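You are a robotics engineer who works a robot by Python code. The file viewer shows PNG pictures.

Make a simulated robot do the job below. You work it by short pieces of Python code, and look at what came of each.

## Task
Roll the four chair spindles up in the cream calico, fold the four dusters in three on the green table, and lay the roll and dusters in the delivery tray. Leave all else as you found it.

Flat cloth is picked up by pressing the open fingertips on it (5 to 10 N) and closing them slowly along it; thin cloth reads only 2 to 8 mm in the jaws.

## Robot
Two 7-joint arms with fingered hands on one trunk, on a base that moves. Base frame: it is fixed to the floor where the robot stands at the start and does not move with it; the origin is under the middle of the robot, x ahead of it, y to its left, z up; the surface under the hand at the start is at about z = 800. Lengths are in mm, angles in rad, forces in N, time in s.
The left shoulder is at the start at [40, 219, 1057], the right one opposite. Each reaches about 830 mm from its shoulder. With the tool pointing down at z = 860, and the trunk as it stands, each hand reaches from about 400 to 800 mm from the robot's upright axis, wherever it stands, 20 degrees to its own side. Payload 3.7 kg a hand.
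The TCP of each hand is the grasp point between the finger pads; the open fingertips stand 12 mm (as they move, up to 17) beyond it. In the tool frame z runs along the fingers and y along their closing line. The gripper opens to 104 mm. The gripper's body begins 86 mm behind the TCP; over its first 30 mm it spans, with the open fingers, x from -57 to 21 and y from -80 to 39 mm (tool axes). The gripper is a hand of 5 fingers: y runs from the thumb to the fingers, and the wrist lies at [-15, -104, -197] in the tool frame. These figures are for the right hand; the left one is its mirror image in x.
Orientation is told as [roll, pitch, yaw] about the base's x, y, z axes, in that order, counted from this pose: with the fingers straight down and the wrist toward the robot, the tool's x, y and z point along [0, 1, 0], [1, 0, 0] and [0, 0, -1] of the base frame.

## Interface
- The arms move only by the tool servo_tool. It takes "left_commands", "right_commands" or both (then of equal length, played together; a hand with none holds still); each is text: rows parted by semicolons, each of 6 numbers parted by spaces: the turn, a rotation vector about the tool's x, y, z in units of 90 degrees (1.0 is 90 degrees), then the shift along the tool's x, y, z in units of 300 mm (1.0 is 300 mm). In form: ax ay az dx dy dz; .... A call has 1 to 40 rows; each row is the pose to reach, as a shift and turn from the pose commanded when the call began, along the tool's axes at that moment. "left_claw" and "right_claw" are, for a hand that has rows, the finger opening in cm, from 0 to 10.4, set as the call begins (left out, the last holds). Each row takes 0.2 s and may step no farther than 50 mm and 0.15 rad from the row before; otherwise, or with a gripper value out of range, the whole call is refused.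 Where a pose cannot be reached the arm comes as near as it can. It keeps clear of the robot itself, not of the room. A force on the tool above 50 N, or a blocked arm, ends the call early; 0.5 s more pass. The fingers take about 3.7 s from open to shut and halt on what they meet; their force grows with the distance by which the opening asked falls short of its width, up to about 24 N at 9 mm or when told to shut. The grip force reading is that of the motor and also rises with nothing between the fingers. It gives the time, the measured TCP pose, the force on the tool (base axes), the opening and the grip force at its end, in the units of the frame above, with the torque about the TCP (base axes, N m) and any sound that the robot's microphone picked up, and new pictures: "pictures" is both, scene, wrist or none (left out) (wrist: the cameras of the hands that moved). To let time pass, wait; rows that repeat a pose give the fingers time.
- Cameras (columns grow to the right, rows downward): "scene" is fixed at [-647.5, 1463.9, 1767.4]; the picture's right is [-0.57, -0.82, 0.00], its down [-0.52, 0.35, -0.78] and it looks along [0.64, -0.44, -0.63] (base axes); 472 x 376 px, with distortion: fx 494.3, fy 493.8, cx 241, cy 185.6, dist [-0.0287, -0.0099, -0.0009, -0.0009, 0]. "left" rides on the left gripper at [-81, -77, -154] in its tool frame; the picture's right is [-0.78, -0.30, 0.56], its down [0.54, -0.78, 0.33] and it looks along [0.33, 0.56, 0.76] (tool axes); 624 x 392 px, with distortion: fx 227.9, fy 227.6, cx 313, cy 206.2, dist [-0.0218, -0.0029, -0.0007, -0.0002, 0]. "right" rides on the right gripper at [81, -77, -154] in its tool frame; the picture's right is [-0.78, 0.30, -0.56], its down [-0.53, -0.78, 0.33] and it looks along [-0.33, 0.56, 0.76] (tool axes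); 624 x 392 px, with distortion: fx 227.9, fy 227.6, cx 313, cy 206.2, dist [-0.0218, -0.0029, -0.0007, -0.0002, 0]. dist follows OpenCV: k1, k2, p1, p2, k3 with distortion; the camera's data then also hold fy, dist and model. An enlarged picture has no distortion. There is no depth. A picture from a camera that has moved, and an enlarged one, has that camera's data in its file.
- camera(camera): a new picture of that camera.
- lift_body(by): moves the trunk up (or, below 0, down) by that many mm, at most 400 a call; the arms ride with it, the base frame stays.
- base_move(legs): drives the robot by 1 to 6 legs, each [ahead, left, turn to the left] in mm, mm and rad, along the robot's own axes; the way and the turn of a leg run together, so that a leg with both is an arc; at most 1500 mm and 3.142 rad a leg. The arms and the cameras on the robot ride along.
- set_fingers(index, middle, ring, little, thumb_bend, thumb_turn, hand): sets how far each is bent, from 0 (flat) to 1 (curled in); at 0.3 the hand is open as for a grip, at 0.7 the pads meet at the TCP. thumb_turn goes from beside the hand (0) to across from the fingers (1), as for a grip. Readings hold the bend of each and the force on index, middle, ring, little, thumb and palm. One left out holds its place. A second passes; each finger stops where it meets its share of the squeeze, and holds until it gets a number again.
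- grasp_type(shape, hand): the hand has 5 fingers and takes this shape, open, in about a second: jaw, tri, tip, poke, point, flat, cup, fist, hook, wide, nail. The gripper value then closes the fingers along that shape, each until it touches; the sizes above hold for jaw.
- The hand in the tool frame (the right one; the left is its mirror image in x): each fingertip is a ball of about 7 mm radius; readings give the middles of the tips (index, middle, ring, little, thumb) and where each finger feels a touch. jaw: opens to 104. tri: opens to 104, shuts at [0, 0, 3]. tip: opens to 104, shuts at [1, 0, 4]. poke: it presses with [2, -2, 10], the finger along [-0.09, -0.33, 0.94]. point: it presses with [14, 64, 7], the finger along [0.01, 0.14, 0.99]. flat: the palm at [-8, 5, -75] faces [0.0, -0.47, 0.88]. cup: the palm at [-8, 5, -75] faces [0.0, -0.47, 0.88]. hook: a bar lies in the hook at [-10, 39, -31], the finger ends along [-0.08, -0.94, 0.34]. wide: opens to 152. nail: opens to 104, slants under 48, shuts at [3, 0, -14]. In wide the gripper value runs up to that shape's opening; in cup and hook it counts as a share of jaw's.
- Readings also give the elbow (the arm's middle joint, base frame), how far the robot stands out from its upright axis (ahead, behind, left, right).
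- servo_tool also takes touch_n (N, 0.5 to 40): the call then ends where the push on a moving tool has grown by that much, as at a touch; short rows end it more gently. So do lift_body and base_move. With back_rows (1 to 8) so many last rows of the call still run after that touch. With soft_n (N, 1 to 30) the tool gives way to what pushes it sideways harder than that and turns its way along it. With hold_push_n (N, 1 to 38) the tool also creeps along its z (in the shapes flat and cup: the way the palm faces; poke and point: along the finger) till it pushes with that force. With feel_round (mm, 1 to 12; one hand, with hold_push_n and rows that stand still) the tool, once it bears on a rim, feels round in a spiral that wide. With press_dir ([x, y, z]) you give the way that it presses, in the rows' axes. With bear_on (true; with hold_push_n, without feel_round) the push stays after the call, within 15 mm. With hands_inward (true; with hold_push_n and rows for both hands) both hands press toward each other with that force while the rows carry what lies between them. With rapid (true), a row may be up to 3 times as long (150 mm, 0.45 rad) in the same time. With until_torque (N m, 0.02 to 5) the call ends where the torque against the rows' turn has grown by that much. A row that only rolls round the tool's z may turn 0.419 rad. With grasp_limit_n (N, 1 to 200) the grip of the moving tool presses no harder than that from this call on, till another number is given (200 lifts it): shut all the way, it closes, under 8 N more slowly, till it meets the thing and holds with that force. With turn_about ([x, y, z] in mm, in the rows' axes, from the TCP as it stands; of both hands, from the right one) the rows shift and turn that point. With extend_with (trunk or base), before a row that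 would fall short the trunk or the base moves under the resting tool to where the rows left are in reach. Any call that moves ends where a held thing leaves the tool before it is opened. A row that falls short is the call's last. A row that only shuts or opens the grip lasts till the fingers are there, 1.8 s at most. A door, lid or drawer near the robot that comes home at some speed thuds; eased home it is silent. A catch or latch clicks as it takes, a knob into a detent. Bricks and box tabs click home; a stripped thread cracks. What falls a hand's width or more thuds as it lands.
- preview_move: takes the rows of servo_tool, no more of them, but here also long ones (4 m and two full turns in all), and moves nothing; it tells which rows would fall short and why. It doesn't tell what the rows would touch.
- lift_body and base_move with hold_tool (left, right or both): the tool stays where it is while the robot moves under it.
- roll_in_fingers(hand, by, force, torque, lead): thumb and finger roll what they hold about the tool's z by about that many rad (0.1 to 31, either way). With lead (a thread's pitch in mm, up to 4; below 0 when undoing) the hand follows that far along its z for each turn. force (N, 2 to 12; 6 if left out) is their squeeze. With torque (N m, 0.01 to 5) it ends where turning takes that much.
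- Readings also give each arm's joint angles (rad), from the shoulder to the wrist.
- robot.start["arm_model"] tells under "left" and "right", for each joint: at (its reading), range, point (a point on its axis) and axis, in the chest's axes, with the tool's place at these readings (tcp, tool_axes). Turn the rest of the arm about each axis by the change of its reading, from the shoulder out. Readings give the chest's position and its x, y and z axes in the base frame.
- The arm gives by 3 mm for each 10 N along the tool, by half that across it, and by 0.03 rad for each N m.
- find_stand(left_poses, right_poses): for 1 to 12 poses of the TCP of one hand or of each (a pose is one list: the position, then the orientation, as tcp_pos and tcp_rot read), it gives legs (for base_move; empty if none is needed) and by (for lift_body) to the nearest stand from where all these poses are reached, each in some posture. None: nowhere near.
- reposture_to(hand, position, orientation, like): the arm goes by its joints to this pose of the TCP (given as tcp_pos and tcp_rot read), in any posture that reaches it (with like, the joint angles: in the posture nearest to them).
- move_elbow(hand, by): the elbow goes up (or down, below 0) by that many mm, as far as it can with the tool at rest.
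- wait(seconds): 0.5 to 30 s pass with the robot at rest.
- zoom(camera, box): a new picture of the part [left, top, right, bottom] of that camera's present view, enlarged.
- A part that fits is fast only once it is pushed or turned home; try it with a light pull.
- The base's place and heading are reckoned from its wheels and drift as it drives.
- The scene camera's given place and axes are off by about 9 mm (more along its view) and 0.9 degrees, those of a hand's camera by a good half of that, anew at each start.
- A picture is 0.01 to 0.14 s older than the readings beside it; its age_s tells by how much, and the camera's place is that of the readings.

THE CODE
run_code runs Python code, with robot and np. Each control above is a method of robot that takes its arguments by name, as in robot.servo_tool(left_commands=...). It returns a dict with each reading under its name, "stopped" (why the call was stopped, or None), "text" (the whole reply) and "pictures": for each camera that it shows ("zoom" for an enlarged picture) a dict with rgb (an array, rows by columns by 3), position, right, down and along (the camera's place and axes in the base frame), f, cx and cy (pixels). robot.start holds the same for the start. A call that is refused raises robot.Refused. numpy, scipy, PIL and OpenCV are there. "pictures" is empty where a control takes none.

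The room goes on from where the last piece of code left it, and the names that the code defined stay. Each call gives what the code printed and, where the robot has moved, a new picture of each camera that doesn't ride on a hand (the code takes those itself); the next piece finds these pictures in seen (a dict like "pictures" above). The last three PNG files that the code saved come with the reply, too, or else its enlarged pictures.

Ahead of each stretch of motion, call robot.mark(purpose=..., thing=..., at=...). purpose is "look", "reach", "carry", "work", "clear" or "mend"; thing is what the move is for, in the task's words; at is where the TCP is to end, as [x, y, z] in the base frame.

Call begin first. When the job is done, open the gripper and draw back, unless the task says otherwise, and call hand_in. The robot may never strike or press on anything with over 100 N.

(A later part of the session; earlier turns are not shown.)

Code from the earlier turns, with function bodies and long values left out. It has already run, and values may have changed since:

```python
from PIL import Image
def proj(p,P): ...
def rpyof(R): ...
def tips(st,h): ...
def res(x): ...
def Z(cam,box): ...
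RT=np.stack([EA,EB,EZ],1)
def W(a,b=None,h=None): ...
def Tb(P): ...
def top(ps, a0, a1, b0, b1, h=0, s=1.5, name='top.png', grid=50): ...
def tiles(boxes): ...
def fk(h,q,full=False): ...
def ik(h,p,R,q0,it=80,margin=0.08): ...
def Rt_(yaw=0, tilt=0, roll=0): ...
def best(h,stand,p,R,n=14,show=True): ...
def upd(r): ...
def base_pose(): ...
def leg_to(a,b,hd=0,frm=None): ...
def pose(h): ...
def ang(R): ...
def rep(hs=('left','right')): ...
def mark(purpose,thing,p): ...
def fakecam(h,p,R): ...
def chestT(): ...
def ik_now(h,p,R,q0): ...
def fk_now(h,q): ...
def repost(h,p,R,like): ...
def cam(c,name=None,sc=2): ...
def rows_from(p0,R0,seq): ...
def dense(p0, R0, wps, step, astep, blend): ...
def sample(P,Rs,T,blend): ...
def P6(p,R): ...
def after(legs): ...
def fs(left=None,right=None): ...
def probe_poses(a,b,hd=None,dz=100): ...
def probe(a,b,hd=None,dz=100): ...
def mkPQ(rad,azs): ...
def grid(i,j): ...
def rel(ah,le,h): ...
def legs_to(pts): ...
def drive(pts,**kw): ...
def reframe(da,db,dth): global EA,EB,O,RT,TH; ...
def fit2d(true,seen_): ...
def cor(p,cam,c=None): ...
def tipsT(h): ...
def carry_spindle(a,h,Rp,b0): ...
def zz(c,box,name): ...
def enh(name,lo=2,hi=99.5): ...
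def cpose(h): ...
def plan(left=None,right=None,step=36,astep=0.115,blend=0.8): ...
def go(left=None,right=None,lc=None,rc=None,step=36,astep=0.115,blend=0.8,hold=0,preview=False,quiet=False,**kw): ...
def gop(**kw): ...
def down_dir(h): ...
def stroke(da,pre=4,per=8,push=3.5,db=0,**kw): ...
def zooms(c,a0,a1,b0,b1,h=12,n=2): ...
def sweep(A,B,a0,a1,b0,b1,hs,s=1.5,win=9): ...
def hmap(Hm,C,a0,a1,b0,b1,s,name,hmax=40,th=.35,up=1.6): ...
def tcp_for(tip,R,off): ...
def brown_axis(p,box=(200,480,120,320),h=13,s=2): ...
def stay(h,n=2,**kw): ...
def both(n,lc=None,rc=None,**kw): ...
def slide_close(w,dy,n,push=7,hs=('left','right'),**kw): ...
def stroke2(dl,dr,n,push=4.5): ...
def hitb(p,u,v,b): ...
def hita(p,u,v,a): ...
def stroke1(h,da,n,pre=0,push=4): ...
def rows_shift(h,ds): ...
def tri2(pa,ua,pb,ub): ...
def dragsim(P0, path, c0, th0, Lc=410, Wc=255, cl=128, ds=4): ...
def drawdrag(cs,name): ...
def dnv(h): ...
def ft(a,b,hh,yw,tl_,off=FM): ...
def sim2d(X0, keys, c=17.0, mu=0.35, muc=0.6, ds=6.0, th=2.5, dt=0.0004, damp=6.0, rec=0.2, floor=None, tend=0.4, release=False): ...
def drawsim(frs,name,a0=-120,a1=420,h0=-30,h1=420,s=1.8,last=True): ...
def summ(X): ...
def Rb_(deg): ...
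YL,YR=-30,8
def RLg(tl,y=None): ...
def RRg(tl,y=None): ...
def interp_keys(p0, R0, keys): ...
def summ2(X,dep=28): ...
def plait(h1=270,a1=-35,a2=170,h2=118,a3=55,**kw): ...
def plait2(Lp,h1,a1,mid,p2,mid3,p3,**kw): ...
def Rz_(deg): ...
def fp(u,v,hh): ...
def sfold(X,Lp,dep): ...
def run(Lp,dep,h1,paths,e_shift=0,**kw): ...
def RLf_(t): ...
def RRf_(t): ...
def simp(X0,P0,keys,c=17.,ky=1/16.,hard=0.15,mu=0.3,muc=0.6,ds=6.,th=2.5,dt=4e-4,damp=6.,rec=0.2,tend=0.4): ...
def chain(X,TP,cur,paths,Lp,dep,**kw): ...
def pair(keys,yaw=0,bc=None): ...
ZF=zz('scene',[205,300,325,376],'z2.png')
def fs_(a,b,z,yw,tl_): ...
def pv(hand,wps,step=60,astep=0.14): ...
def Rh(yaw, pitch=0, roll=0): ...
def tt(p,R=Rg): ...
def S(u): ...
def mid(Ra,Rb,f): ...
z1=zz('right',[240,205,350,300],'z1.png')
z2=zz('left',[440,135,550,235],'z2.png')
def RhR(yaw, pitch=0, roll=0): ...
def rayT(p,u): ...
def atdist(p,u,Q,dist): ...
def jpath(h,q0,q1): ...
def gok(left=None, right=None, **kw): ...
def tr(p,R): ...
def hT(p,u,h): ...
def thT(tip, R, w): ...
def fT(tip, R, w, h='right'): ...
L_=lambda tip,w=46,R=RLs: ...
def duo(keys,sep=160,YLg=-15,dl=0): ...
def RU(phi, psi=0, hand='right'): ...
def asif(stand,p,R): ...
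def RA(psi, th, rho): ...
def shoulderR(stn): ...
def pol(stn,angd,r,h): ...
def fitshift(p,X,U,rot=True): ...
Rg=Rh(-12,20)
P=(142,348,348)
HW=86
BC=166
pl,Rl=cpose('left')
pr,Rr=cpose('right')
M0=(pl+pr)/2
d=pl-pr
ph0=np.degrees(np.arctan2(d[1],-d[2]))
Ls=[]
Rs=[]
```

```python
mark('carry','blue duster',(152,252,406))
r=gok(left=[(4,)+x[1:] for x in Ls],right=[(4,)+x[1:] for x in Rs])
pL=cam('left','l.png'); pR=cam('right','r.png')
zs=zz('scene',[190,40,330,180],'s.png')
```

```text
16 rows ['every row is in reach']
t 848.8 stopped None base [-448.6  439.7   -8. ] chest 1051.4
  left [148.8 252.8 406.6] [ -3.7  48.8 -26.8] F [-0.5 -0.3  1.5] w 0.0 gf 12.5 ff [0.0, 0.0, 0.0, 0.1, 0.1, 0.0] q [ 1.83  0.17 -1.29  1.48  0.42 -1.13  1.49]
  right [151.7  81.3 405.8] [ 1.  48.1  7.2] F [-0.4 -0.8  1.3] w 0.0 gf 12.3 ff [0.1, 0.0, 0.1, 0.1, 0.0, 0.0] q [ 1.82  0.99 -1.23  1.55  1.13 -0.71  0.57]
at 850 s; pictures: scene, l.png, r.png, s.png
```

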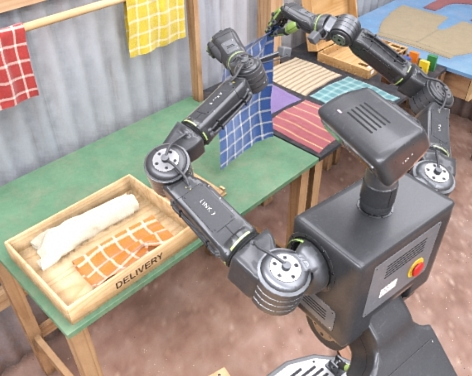

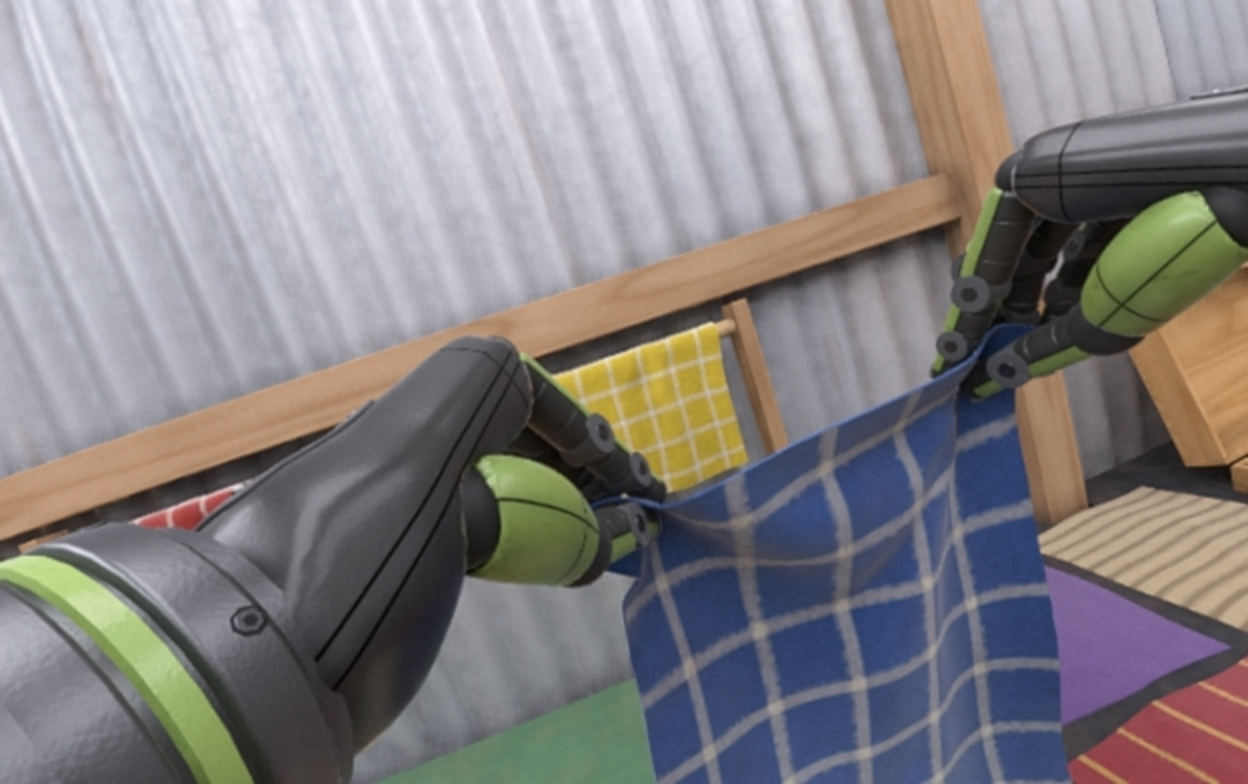

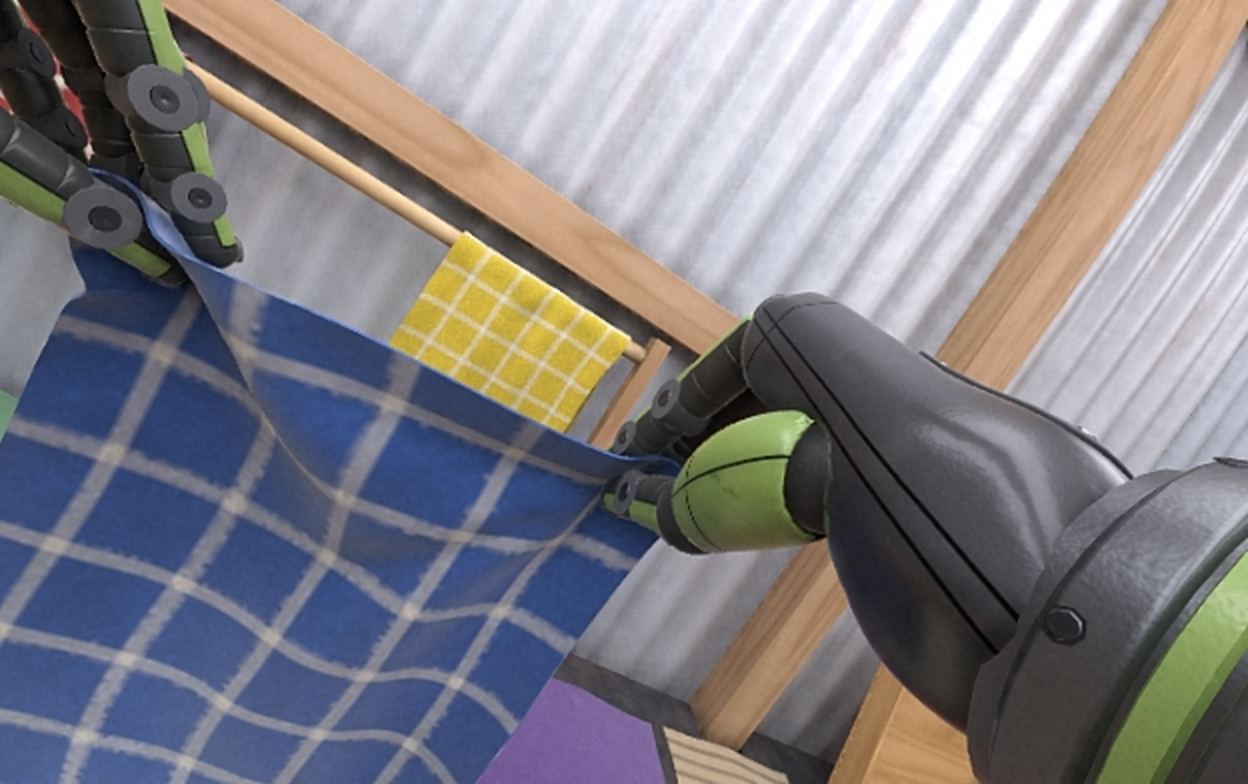

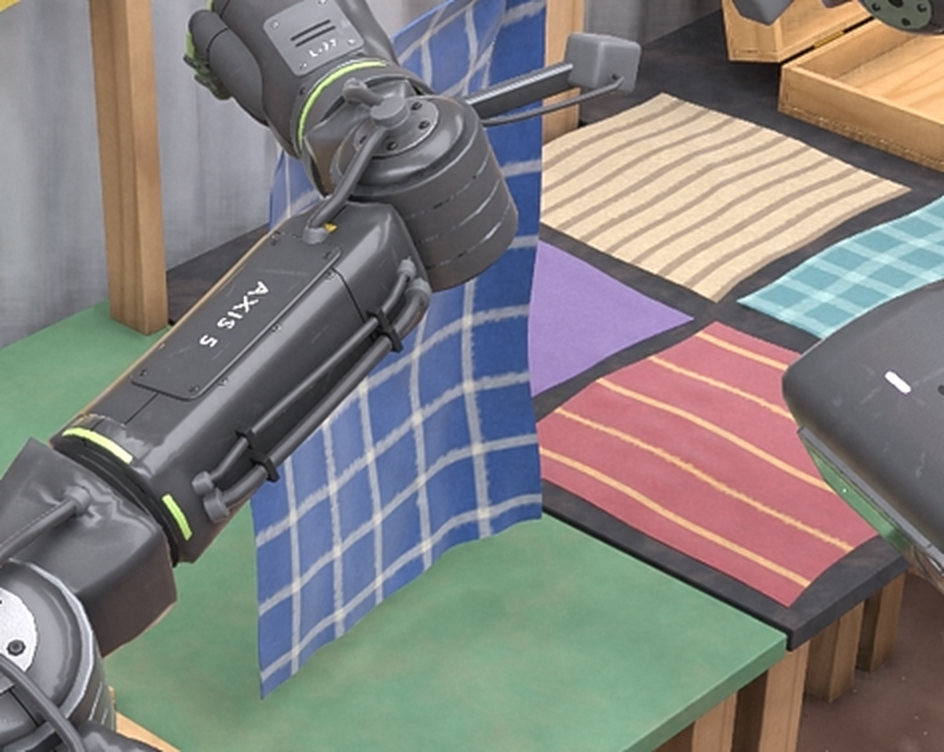

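```python
for k,v in list(globals().items()):
    if isinstance(v,dict) and 'rgb' in v and 'position' in v:
        print(k, Tb(v['position']).round(0), (v['along']@RT).round(2), v['rgb'].shape[:2])
```

```text
z1 [-19. 139. 431.] [ 0.97 -0.23 -0.11] (388, 624)
z2 [-28. 261. 432.] [ 0.99 -0.11 -0.12] (388, 624)
S0 [-751. 1121.  969.] [ 0.55 -0.55 -0.63] (376, 472)
v [ 50. 739. 266.] [ 0.82  0.12 -0.56] (388, 624)
Zsp [-751. 1121.  969.] [ 0.55 -0.55 -0.63] (376, 472)
L [-229.  342.  305.] [ 0.6   0.27 -0.75] (392, 624)
L0 [-219.   28.  306.] [ 0.61  0.22 -0.76] (392, 624)
zs [-726. 1131.  961.] [ 0.54 -0.56 -0.63] (376, 472)
Za [-751. 1121.  969.] [ 0.55 -0.55 -0.63] (376, 472)
Zb [-751. 1121.  969.] [ 0.55 -0.55 -0.63] (376, 472)
Zc [-219.   28.  306.] [ 0.61  0.22 -0.76] (388, 624)
Zd [-751. 1121.  969.] [ 0.55 -0.55 -0.63] (376, 472)
Ze [-751. 1121.  969.] [ 0.55 -0.55 -0.63] (376, 472)
Zf [-751. 1121.  969.] [ 0.55 -0.55 -0.63] (376, 472)
Zt1 [-751. 1121.  969.] [ 0.55 -0.55 -0.63] (376, 472)
Zt2 [-751. 1121.  969.] [ 0.55 -0.55 -0.63] (376, 472)
Sc [-741. 1110.  961.] [ 0.54 -0.55 -0.63] (376, 472)
Zg [-741. 1110.  961.] [ 0.54 -0.55 -0.63] (376, 472)
Zec [-741. 1110.  961.] [ 0.54 -0.55 -0.63] (376, 472)
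L0c [-219.   27.  305.] [ 0.63  0.22 -0.75] (392, 624)
R0c [ -32. -410.  356.] [ 0.48 -0.43 -0.77] (392, 624)
Zs [-741. 1110.  961.] [ 0.54 -0.55 -0.63] (376, 472)
Zq [-741. 1110.  961.] [ 0.54 -0.55 -0.63] (376, 472)
Zl [-219.   27.  305.] [ 0.63  0.22 -0.75] (388, 624)
Zr [-741. 1110.  961.] [ 0.54 -0.55 -0.63] (376, 472)
Zl2 [-219.   27.  305.] [ 0.63  0.22 -0.75] (388, 624)
L1 [-229.  342.  305.] [ 0.6   0.27 -0.75] (392, 624)
Zsp2 [-229.  342.  305.] [ 0.6   0.27 -0.75] (388, 624)
L2 [-71. 298. 353.] [ 0.39 -0.53 -0.75] (392, 624)
L3 [ -3. 307. 373.] [ 0.05 -0.57 -0.82] (392, 624)
Zdc [-741. 1110.  961.] [ 0.54 -0.55 -0.63] (376, 472)
pR [-19. 137. 452.] [ 0.97 -0.22 -0.12] (392, 624)
pL [-31. 261. 464.] [ 0.99 -0.1  -0.11] (392, 624)
L4 [-165.  601.  353.] [ 0.47 -0.47 -0.75] (392, 624)
R4 [-196.  485.  356.] [ 0.51 -0.39 -0.77] (392, 624)
L5 [-60. 633. 344.] [ 0.66  0.01 -0.75] (392, 624)
R5 [-69. 478. 356.] [ 0.49 -0.42 -0.76] (392, 624)
R6 [ 62. 281. 191.] [ 0.46  0.56 -0.69] (392, 624)
L6 [-60. 632. 344.] [ 0.66  0.01 -0.75] (392, 624)
R7 [ 61. 276. 167.] [ 0.46  0.56 -0.69] (392, 624)
zS [-726. 1131.  961.] [ 0.54 -0.56 -0.63] (376, 472)
La [ 57. 202. 187.] [ 0.61  0.24 -0.75] (392, 624)
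z3 [-726. 1131.  961.] [ 0.54 -0.56 -0.63] (376, 472)
ps [-726. 1131.  961.] [ 0.54 -0.56 -0.63] (376, 472)
old [ 25. 352. 252.] [ 0.71  0.18 -0.68] (392, 624)
BL [-28. 212. 206.] [ 0.51  0.25 -0.82] (388, 624)
BR [-31. 155. 199.] [ 0.47 -0.3  -0.83] (388, 624)
BLp [-28. 212. 206.] [ 0.51  0.25 -0.82] (392, 624)
BRp [-31. 155. 199.] [ 0.47 -0.3  -0.83] (392, 624)
FL [ 49. 629. 246.] [ 0.35  0.33 -0.88] (388, 624)
FLp [ 49. 629. 247.] [ 0.34  0.33 -0.88] (392, 624)
zA [ 51. 619. 266.] [ 0.69  0.43 -0.58] (388, 624)
zB [ 51. 619. 266.] [ 0.69  0.43 -0.58] (388, 624)
zo [-726. 1131.  961.] [ 0.54 -0.56 -0.63] (376, 472)
zr [-29. 352. 453.] [ 0.93 -0.08  0.36] (388, 624)
zRed [204. 490. 272.] [ 0.58  0.25 -0.78] (388, 624)
zl [-40. 321. 327.] [ 0.92  0.39 -0.06] (388, 624)
zs_ [-726. 1131.  961.] [ 0.54 -0.56 -0.63] (376, 472)
zr_ [-51. 152. 530.] [ 0.98 -0.17 -0.1 ] (388, 624)
zs2 [-726. 1131.  961.] [ 0.54 -0.56 -0.63] (376, 472)
ZF [-726. 1131.  961.] [ 0.54 -0.56 -0.63] (376, 472)
zc [-207.  239.  -37.] [ 0.51 -0.33 -0.79] (388, 624)
zr0 [-96. 156. 421.] [ 0.97 -0.22 -0.12] (388, 624)
zr1 [-103.  224.  313.] [ 0.97 -0.17 -0.19] (388, 624)
RailR4 [ 49. 668. 258.] [ 0.8  -0.21 -0.56] (388, 624)
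RailR5 [ 49. 668. 258.] [ 0.8  -0.21 -0.56] (388, 624)
RailL4 [ 50. 739. 266.] [ 0.82  0.12 -0.56] (388, 624)
look1 [ 53. 896. 396.] [-0.47  0.23 -0.85] (392, 624)
s0 [-726. 1131.  961.] [ 0.54 -0.56 -0.63] (376, 472)
zrail [-141.  367.  277.] [ 0.95 -0.09 -0.31] (388, 624)
zq [393. 407. 252.] [0.88 0.46 0.07] (388, 624)
pl0 [-63. 677. 364.] [ 0.86  0.5  -0.13] (392, 624)
pr0 [-29. 354. 453.] [ 0.93 -0.08  0.36] (392, 624)
pS [-726. 1131.  961.] [ 0.54 -0.56 -0.63] (376, 472)
at 850 s; pictures: none, as the robot has not moved
```

```python
A=top(z2,200,700,-500,100,h=0,s=1.0,name=None);B=top(pL,200,700,-500,100,h=0,s=1.0,name=None)
C=top(z1,200,700,-500,100,h=0,s=1.0,name=None);D=top(pR,200,700,-500,100,h=0,s=1.0,name=None)
Image.fromarray(np.vstack([np.hstack([A,B]),np.hstack([C,D])])).save('t.png')
Image.fromarray(np.vstack([z1['rgb'],z2['rgb']])).save('u.png')
```

```text
at 850 s; pictures: t.png, u.png
```

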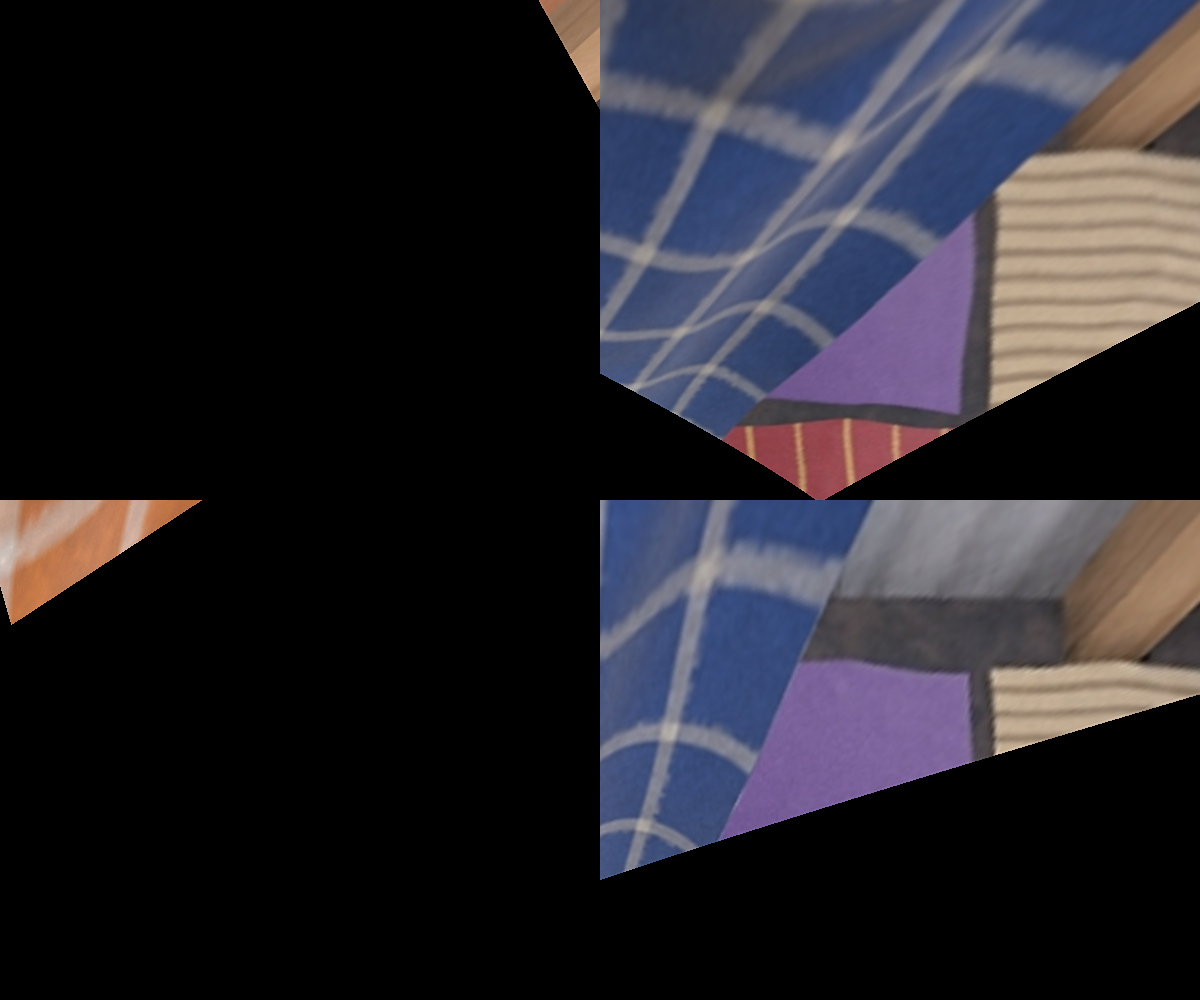

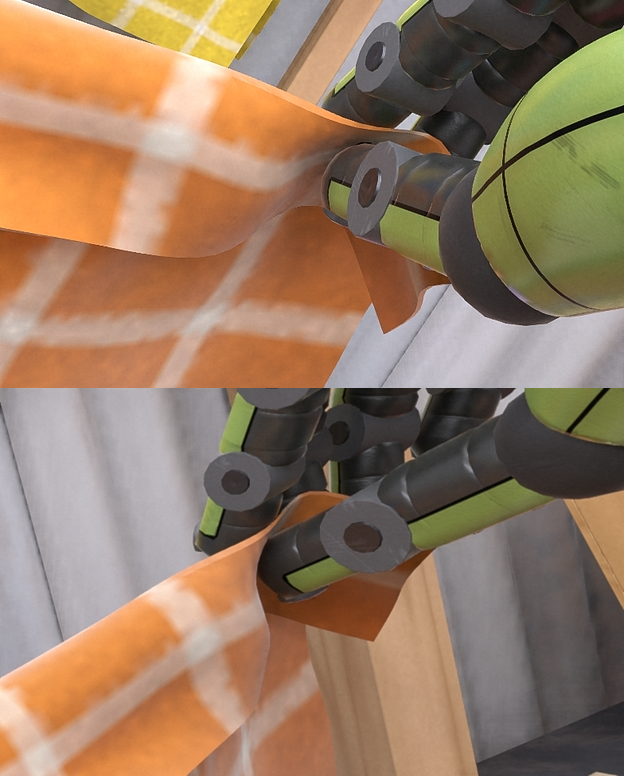

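```python
zS2=zz('scene',[255,50,365,138],'s.png')
A=top(zS2,200,700,-500,100,h=0,s=1.0,name=None);B=top(pL,200,700,-500,100,h=0,s=1.0,name=None)
D=top(pR,200,700,-500,100,h=0,s=1.0,name=None)
E=top(ZF,200,700,-500,100,h=0,s=1.0,name=None)
Image.fromarray(np.vstack([np.hstack([A,B]),np.hstack([(A//2+B//2),(A//2+D//2)])])).save('t.png')
```

```text
at 850 s; pictures: s.png, t.png
```

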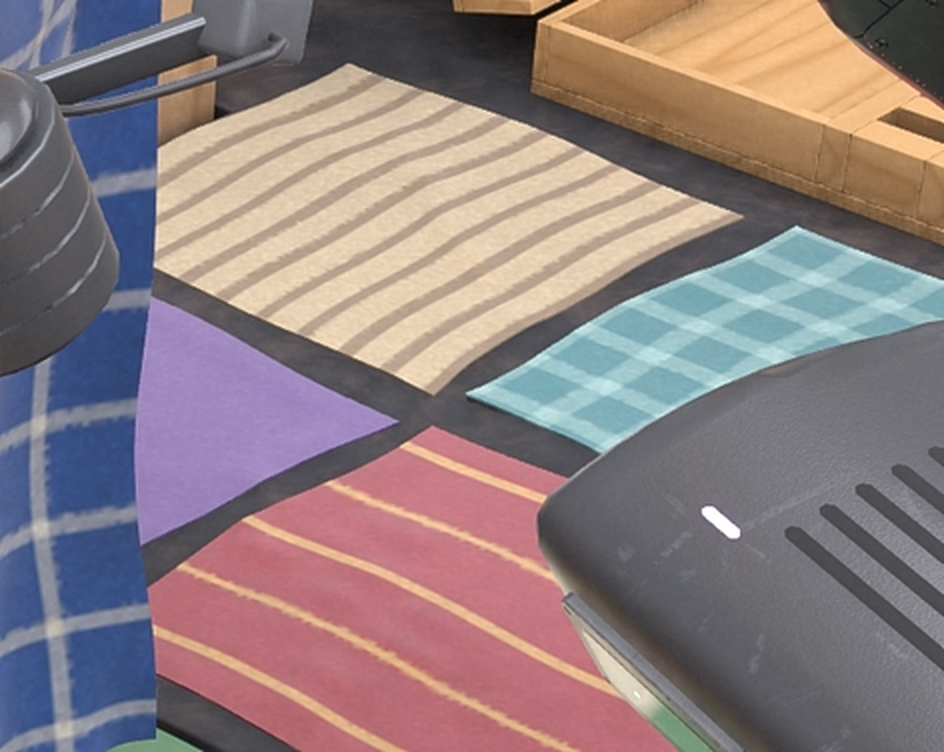

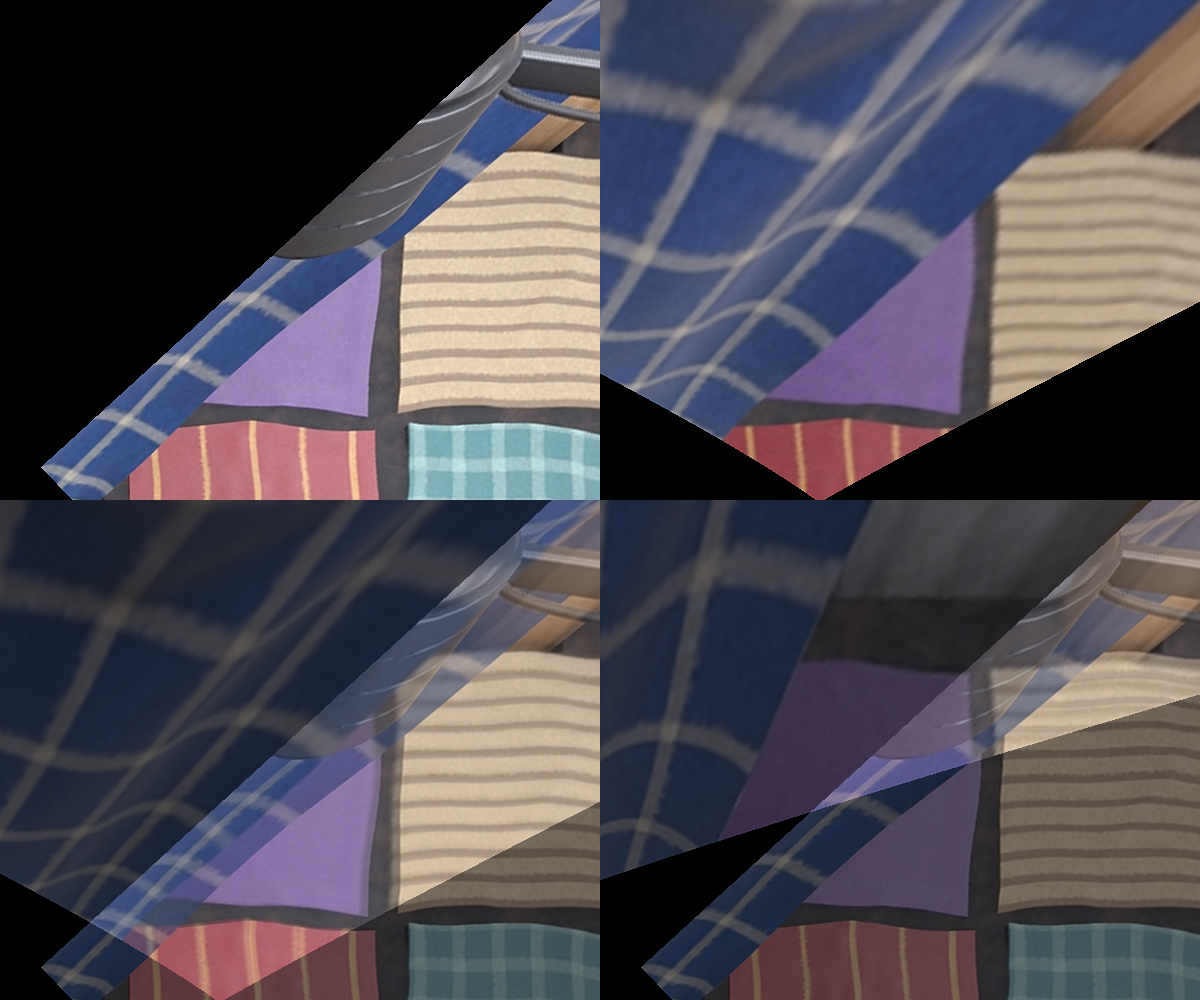

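```python
for a in (130,150,170):
    print(a,hita(zs,262/2,698/2,a).round(0),hita(zs,541/2,518/2,a).round(0))
for p in (pose('left')[0],pose('right')[0]): print(p.round(0),proj(zs,W(p)[None])*2)
```

```text
130 [130. 323.  60.] [130.  84.  65.]
150 [150. 304.  39.] [150.  60.  44.]
170 [170. 285.  18.] [170.  36.  23.]
[149. 253. 407.] [[316.77024835  63.73148559]]
[152.  81. 406.] [[538.98925872 -35.45794072]]
at 850 s; pictures: none, as the robot has not moved
```

```python
mark('work','fold blue duster in three',(-15,252,262))
r=gok(**pair([(2,147,368,48),(3,92,346,44),(3,30,304,39),(2,-15,262,35)]))
pL=cam('left','l.png'); pR=cam('right','r.png')
zs=zz('scene',[200,90,320,186],'s.png')
```

```text
10 rows ['every row is in reach']
t 852.9 stopped None base [-448.5  439.7   -8. ] chest 1051.1
  left [-17.5 253.1 262. ] [ -2.9  35.6 -27.9] F [-0.3 -0.4  0.9] w 0.0 gf 12.2 ff [0.0, 0.0, 0.0, 0.0, 0.0, 0.1] q [ 1.67  0.12 -1.35  2.07  0.41 -1.7   1.84]
  right [-14.8  81.9 261.6] [ 1.1 35.1  7.4] F [-0.2 -0.6  0.8] w 0.0 gf 11.8 ff [0.0, 0.0, 0.1, 0.0, 0.0, 0.0] q [ 1.66  1.52 -1.25  2.22  1.18 -0.78  0.76]
at 853 s; pictures: scene, l.png, r.png, s.png
```

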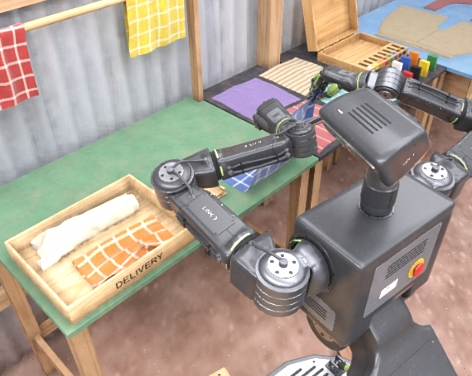

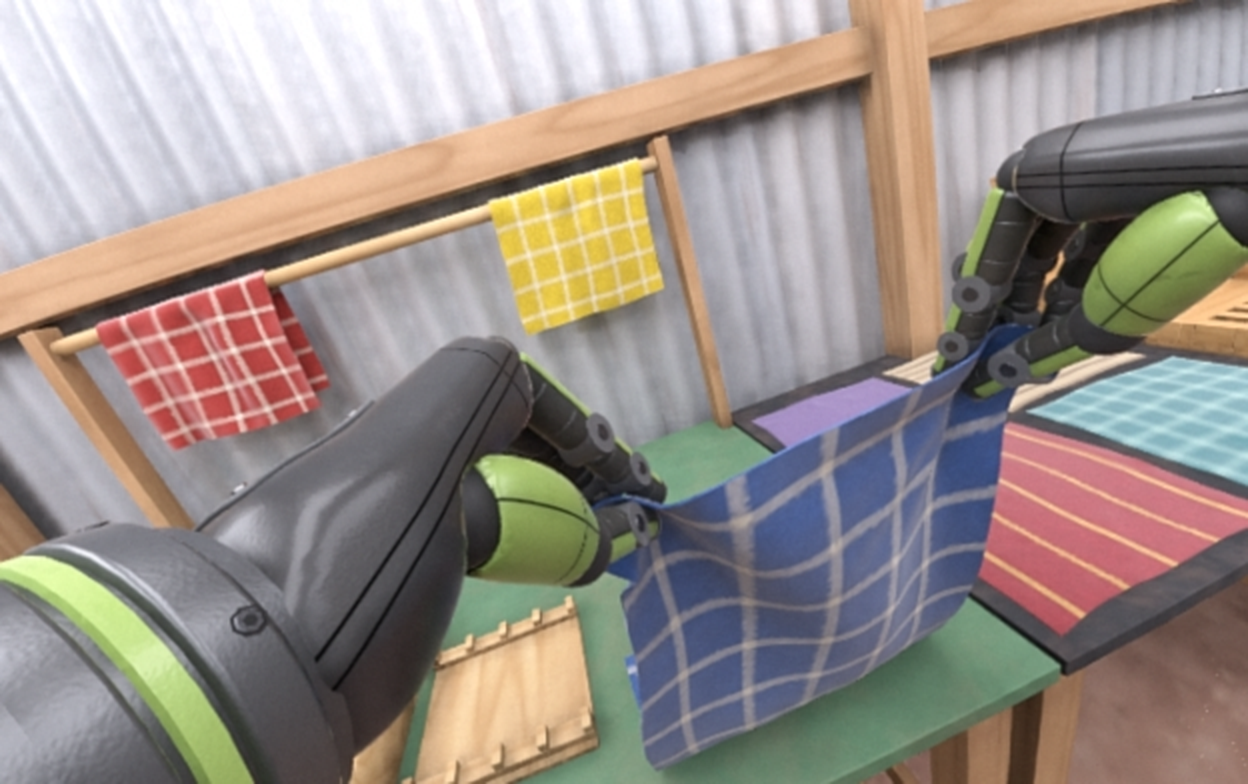

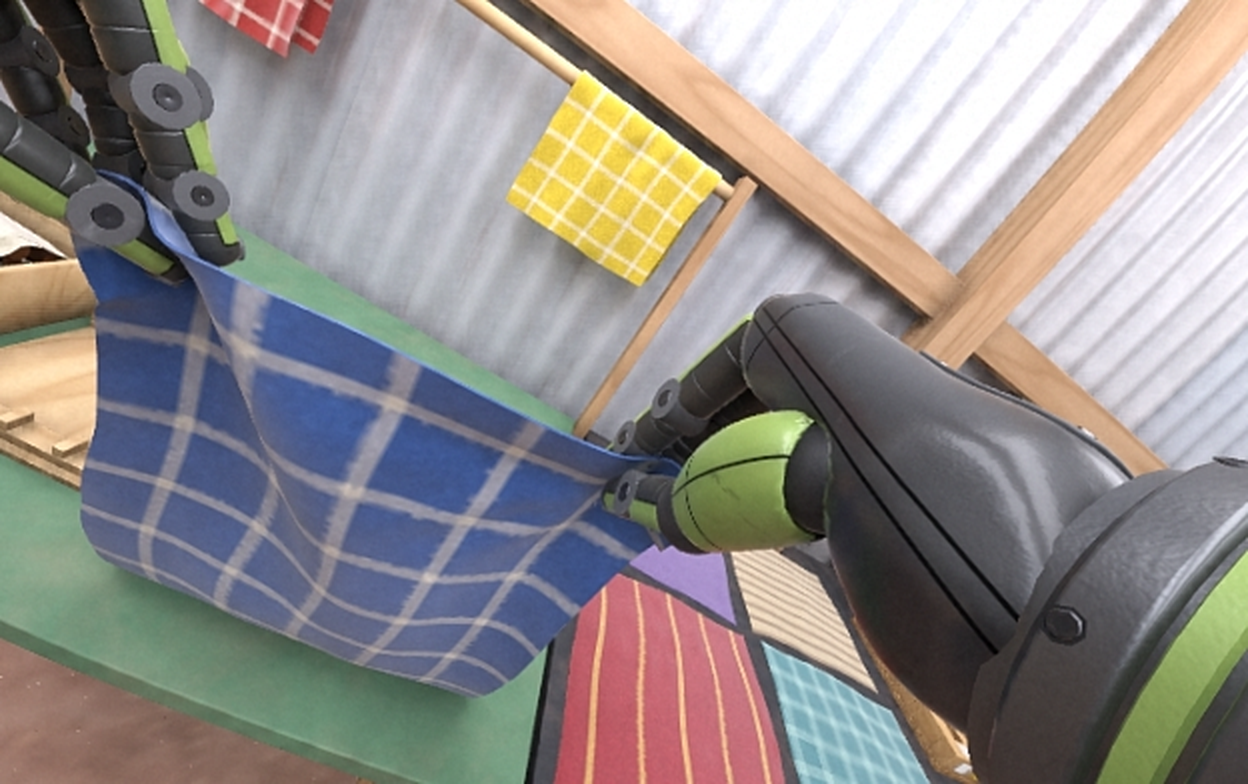

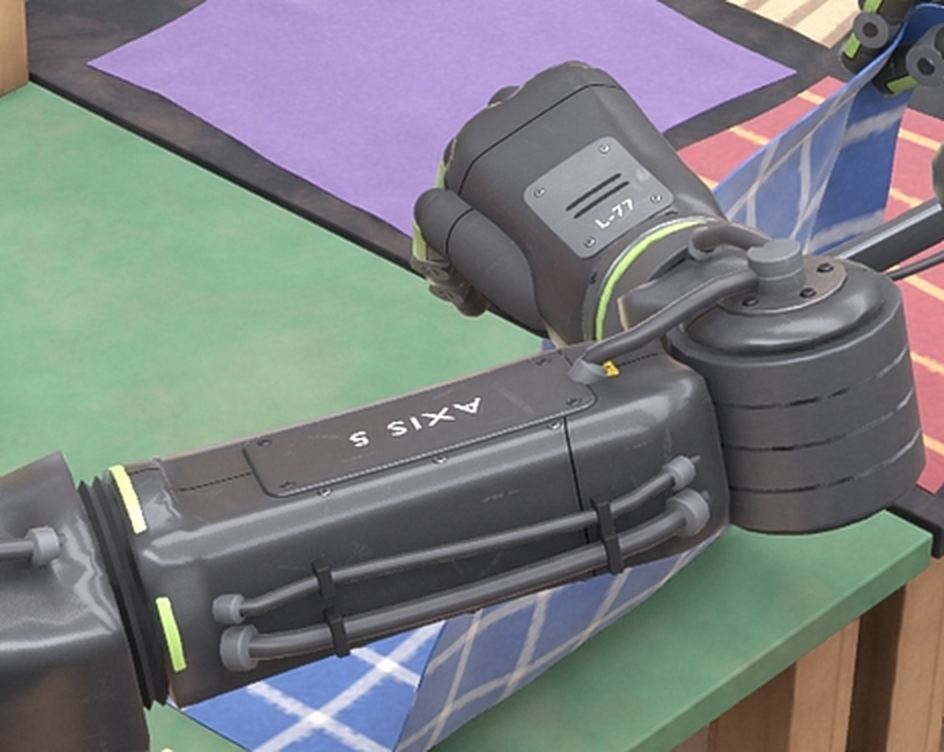

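```python
A=top(pL,-60,300,-80,520,h=0,s=1.5,name=None);B=top(pR,-60,300,-80,520,h=0,s=1.5,name=None)
a_=top(pL,-60,300,-80,520,h=0,s=1.5,name='a.png');b_=top(pR,-60,300,-80,520,h=0,s=1.5,name='b.png')
print(hT(pL,(1060,662),0),hT(pL,(630,657),1),hT(zs,(165,705),1))
```

```text
[-0. -1.  0.] [160. 294.   1.] [149. 306.   1.]
at 853 s; pictures: a.png, b.png
```

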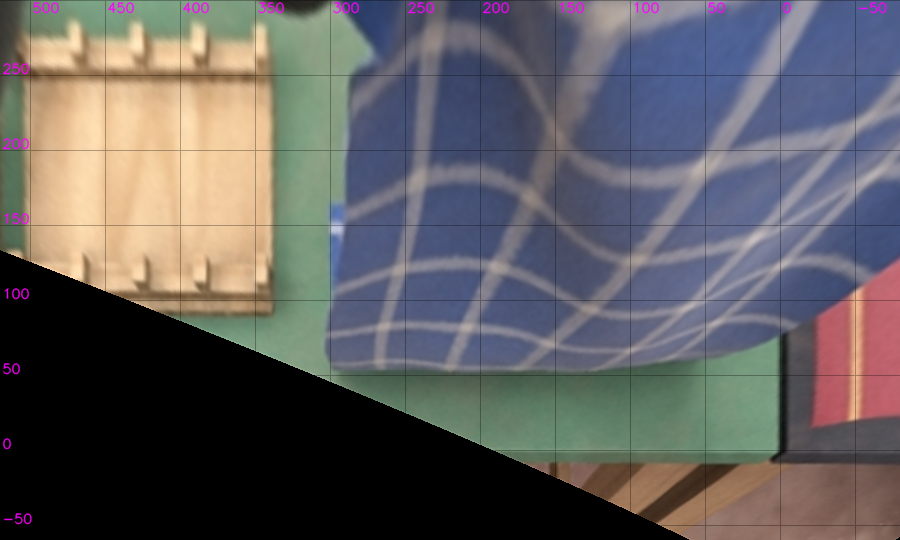

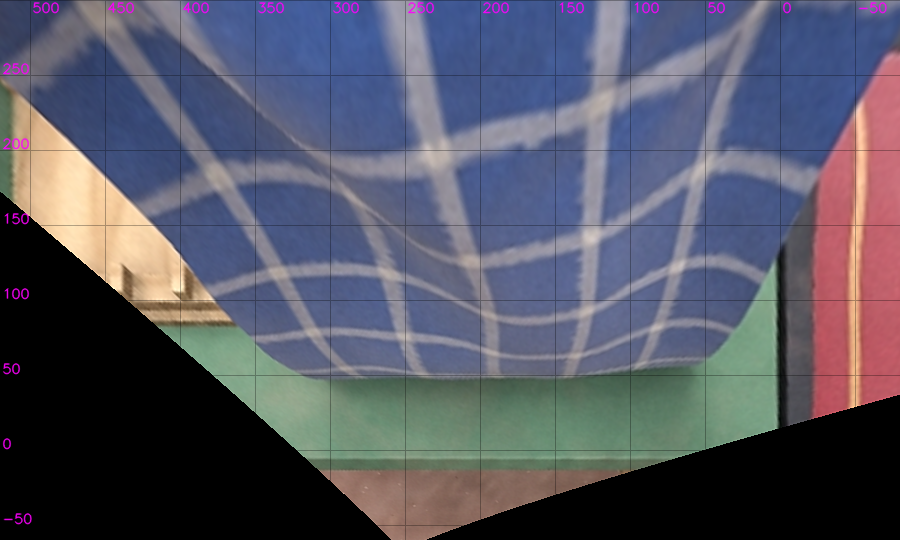

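```python
mark('work','fold blue duster in three',(173,252,105))
r=gok(**pair([(3,57,231,33),(7,173,105,35)]))
pL=cam('left','l.png'); pR=cam('right','r.png')
zs=zz('scene',[200,110,320,206],'s.png')
```

```text
10 rows ['every row is in reach']
t 856.4 stopped None base [-448.6  439.7   -8. ] chest 1050.6
  left [170.8 253.3 104.9] [ -3.3  35.8 -27.8] F [-0.7 -0.3  1.1] w 0.0 gf 12.8 ff [0.0, 0.0, 0.0, 0.0, 0.1, 0.1] q [ 1.38  0.22 -1.54  1.51  0.06 -0.99  1.86]
  right [173.8  81.9 105. ] [ 1.1 35.   7.6] F [-0.2 -0.6  0.8] w 0.0 gf 12.0 ff [0.0, 0.2, 0.0, 0.0, 0.0, 0.0] q [ 1.34  1.02 -1.4   1.6   0.66 -0.41  0.95]
at 856 s; pictures: scene, l.png, r.png, s.png
```

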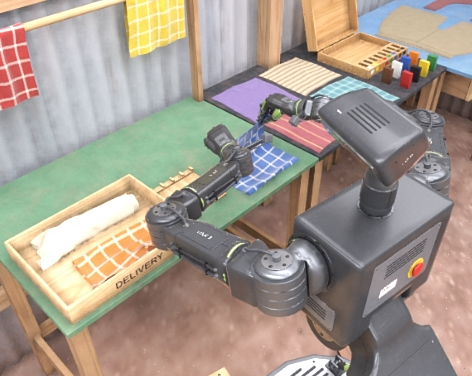

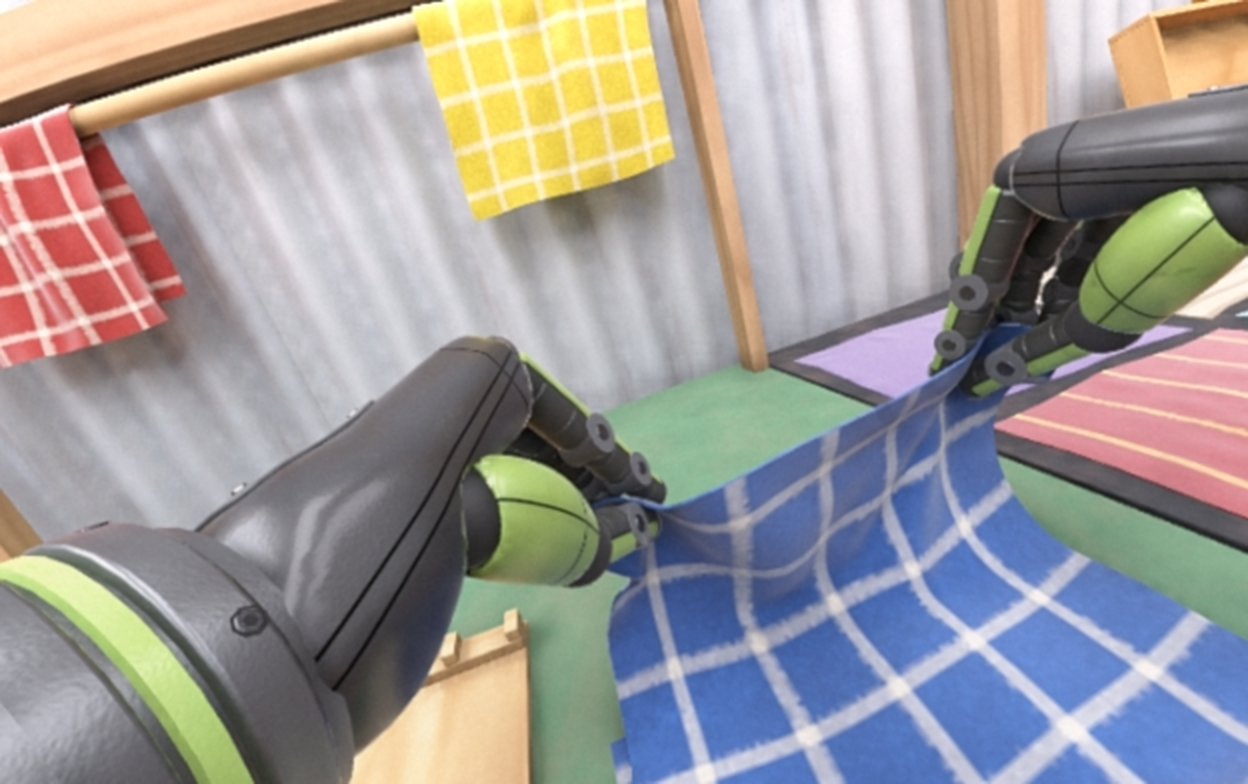

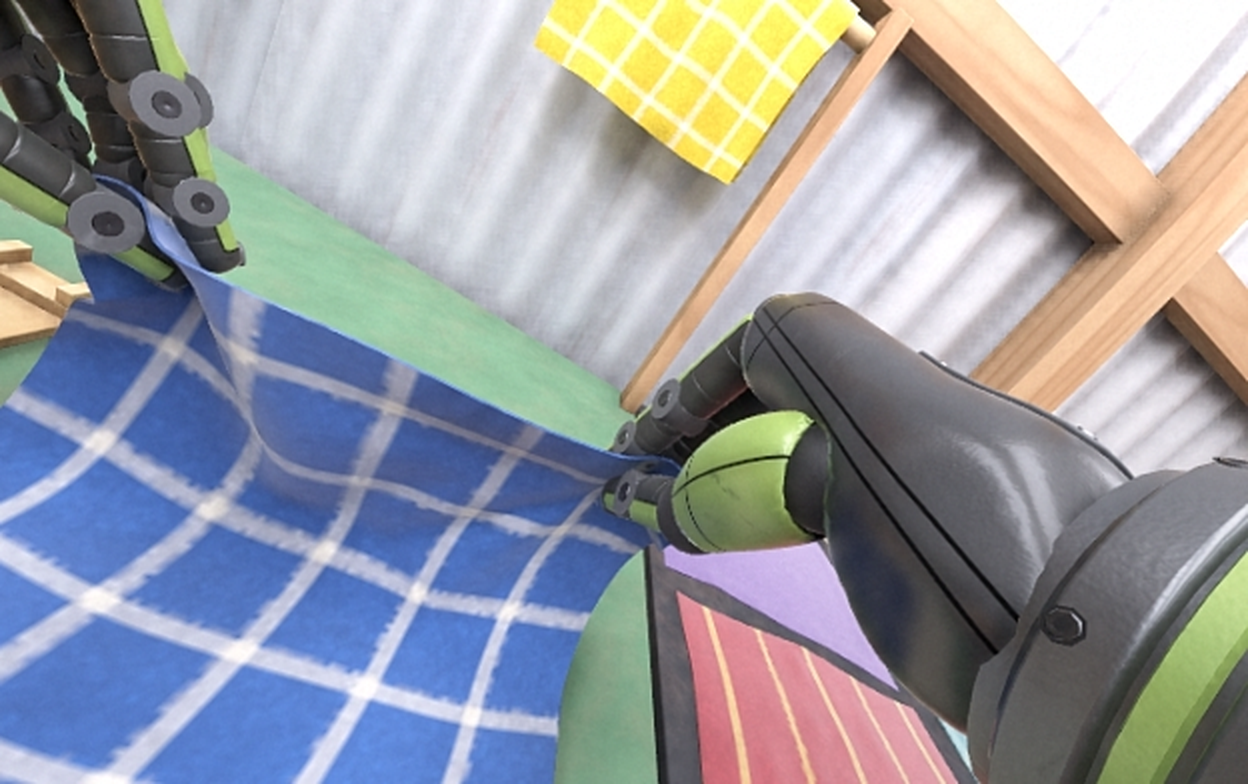

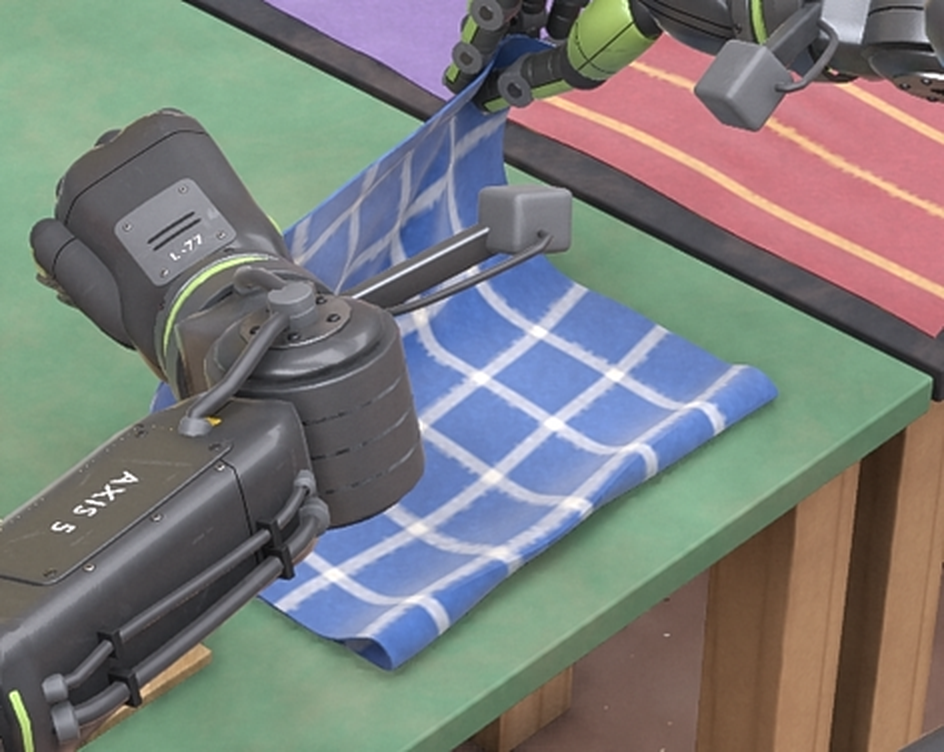

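```python
top(zs,-20,220,0,340,h=4,s=2.5,name='a.png');top(pL,-20,220,0,340,h=4,s=2.5,name='b.png')
print(hT(zs,(393,668),4),hT(zs,(777,392),4))
```

```text
[ 31. 300.   4.] [36. 60.  4.]
at 856 s; pictures: a.png, b.png
```

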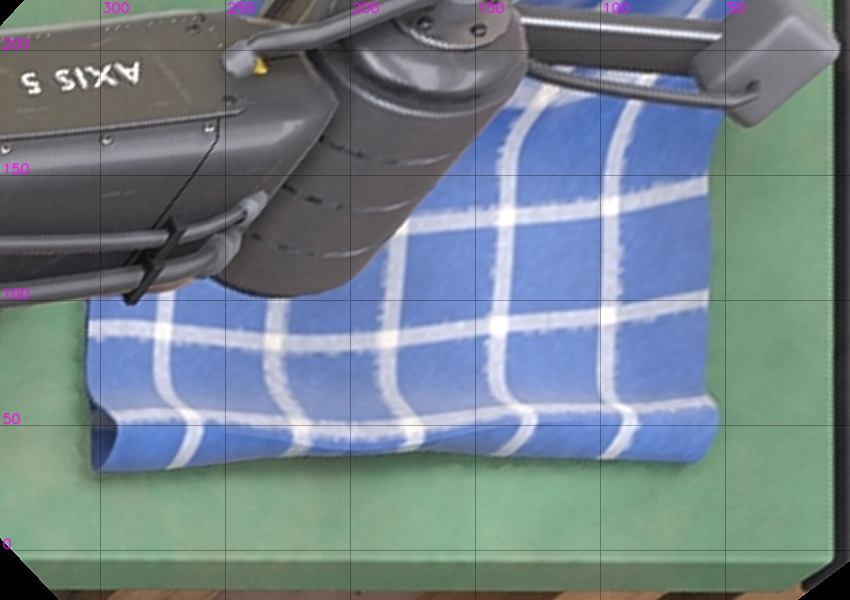

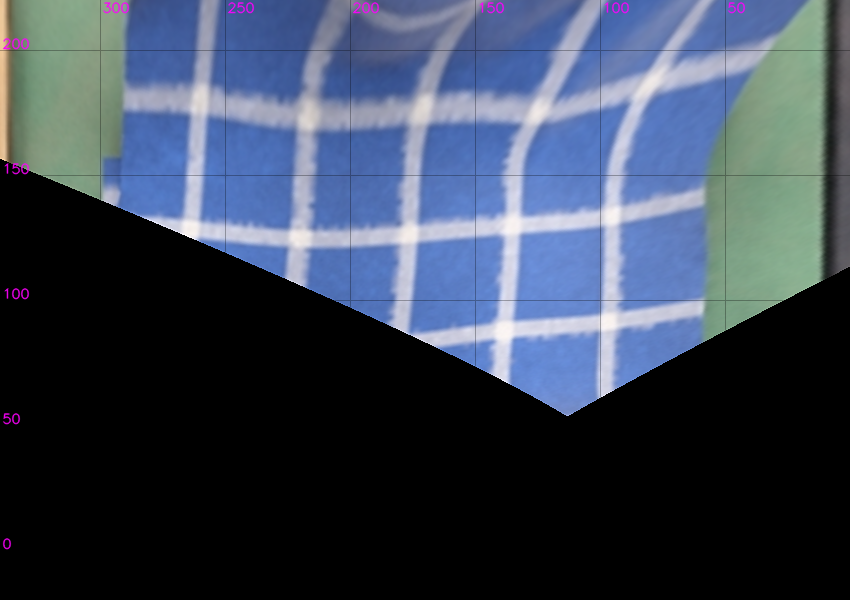

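```python
mark('work','fold blue duster in three',(75,252,16))
k=pair([(3,128,90,40),(2,96,64,45),(2,77,30,48)])
k['left'].append((3,(75,BC+HW,16),RLg(48)));k['right'].append((3,(75,BC-HW,13),RRg(48)))
r=gok(**k)
pL=cam('left','l.png'); pR=cam('right','r.png')
zs=zz('scene',[200,110,320,206],'s.png')
```

```text
10 rows ['every row is in reach']
t 858.9 stopped None base [-448.6  439.7   -8. ] chest 1050.1
  left [ 72.3 253.1  16.9] [ -3.6  48.5 -27.1] F [ 0.  -0.3  4.1] w 0.0 gf 12.2 ff [0.0, 0.0, 0.0, 0.0, 0.0, 0.0] q [ 1.12  0.2  -1.74  1.69 -0.51 -1.28  2.06]
  right [75.6 81.7 14.9] [ 1.1 48.   7.3] F [-0.8 -0.5  4. ] w 0.0 gf 12.0 ff [0.0, 0.0, 0.0, 0.0, 0.1, 0.0] q [ 0.32  1.07 -0.62  1.86 -0.53 -0.29  1.68]
at 859 s; pictures: scene, l.png, r.png, s.png
```

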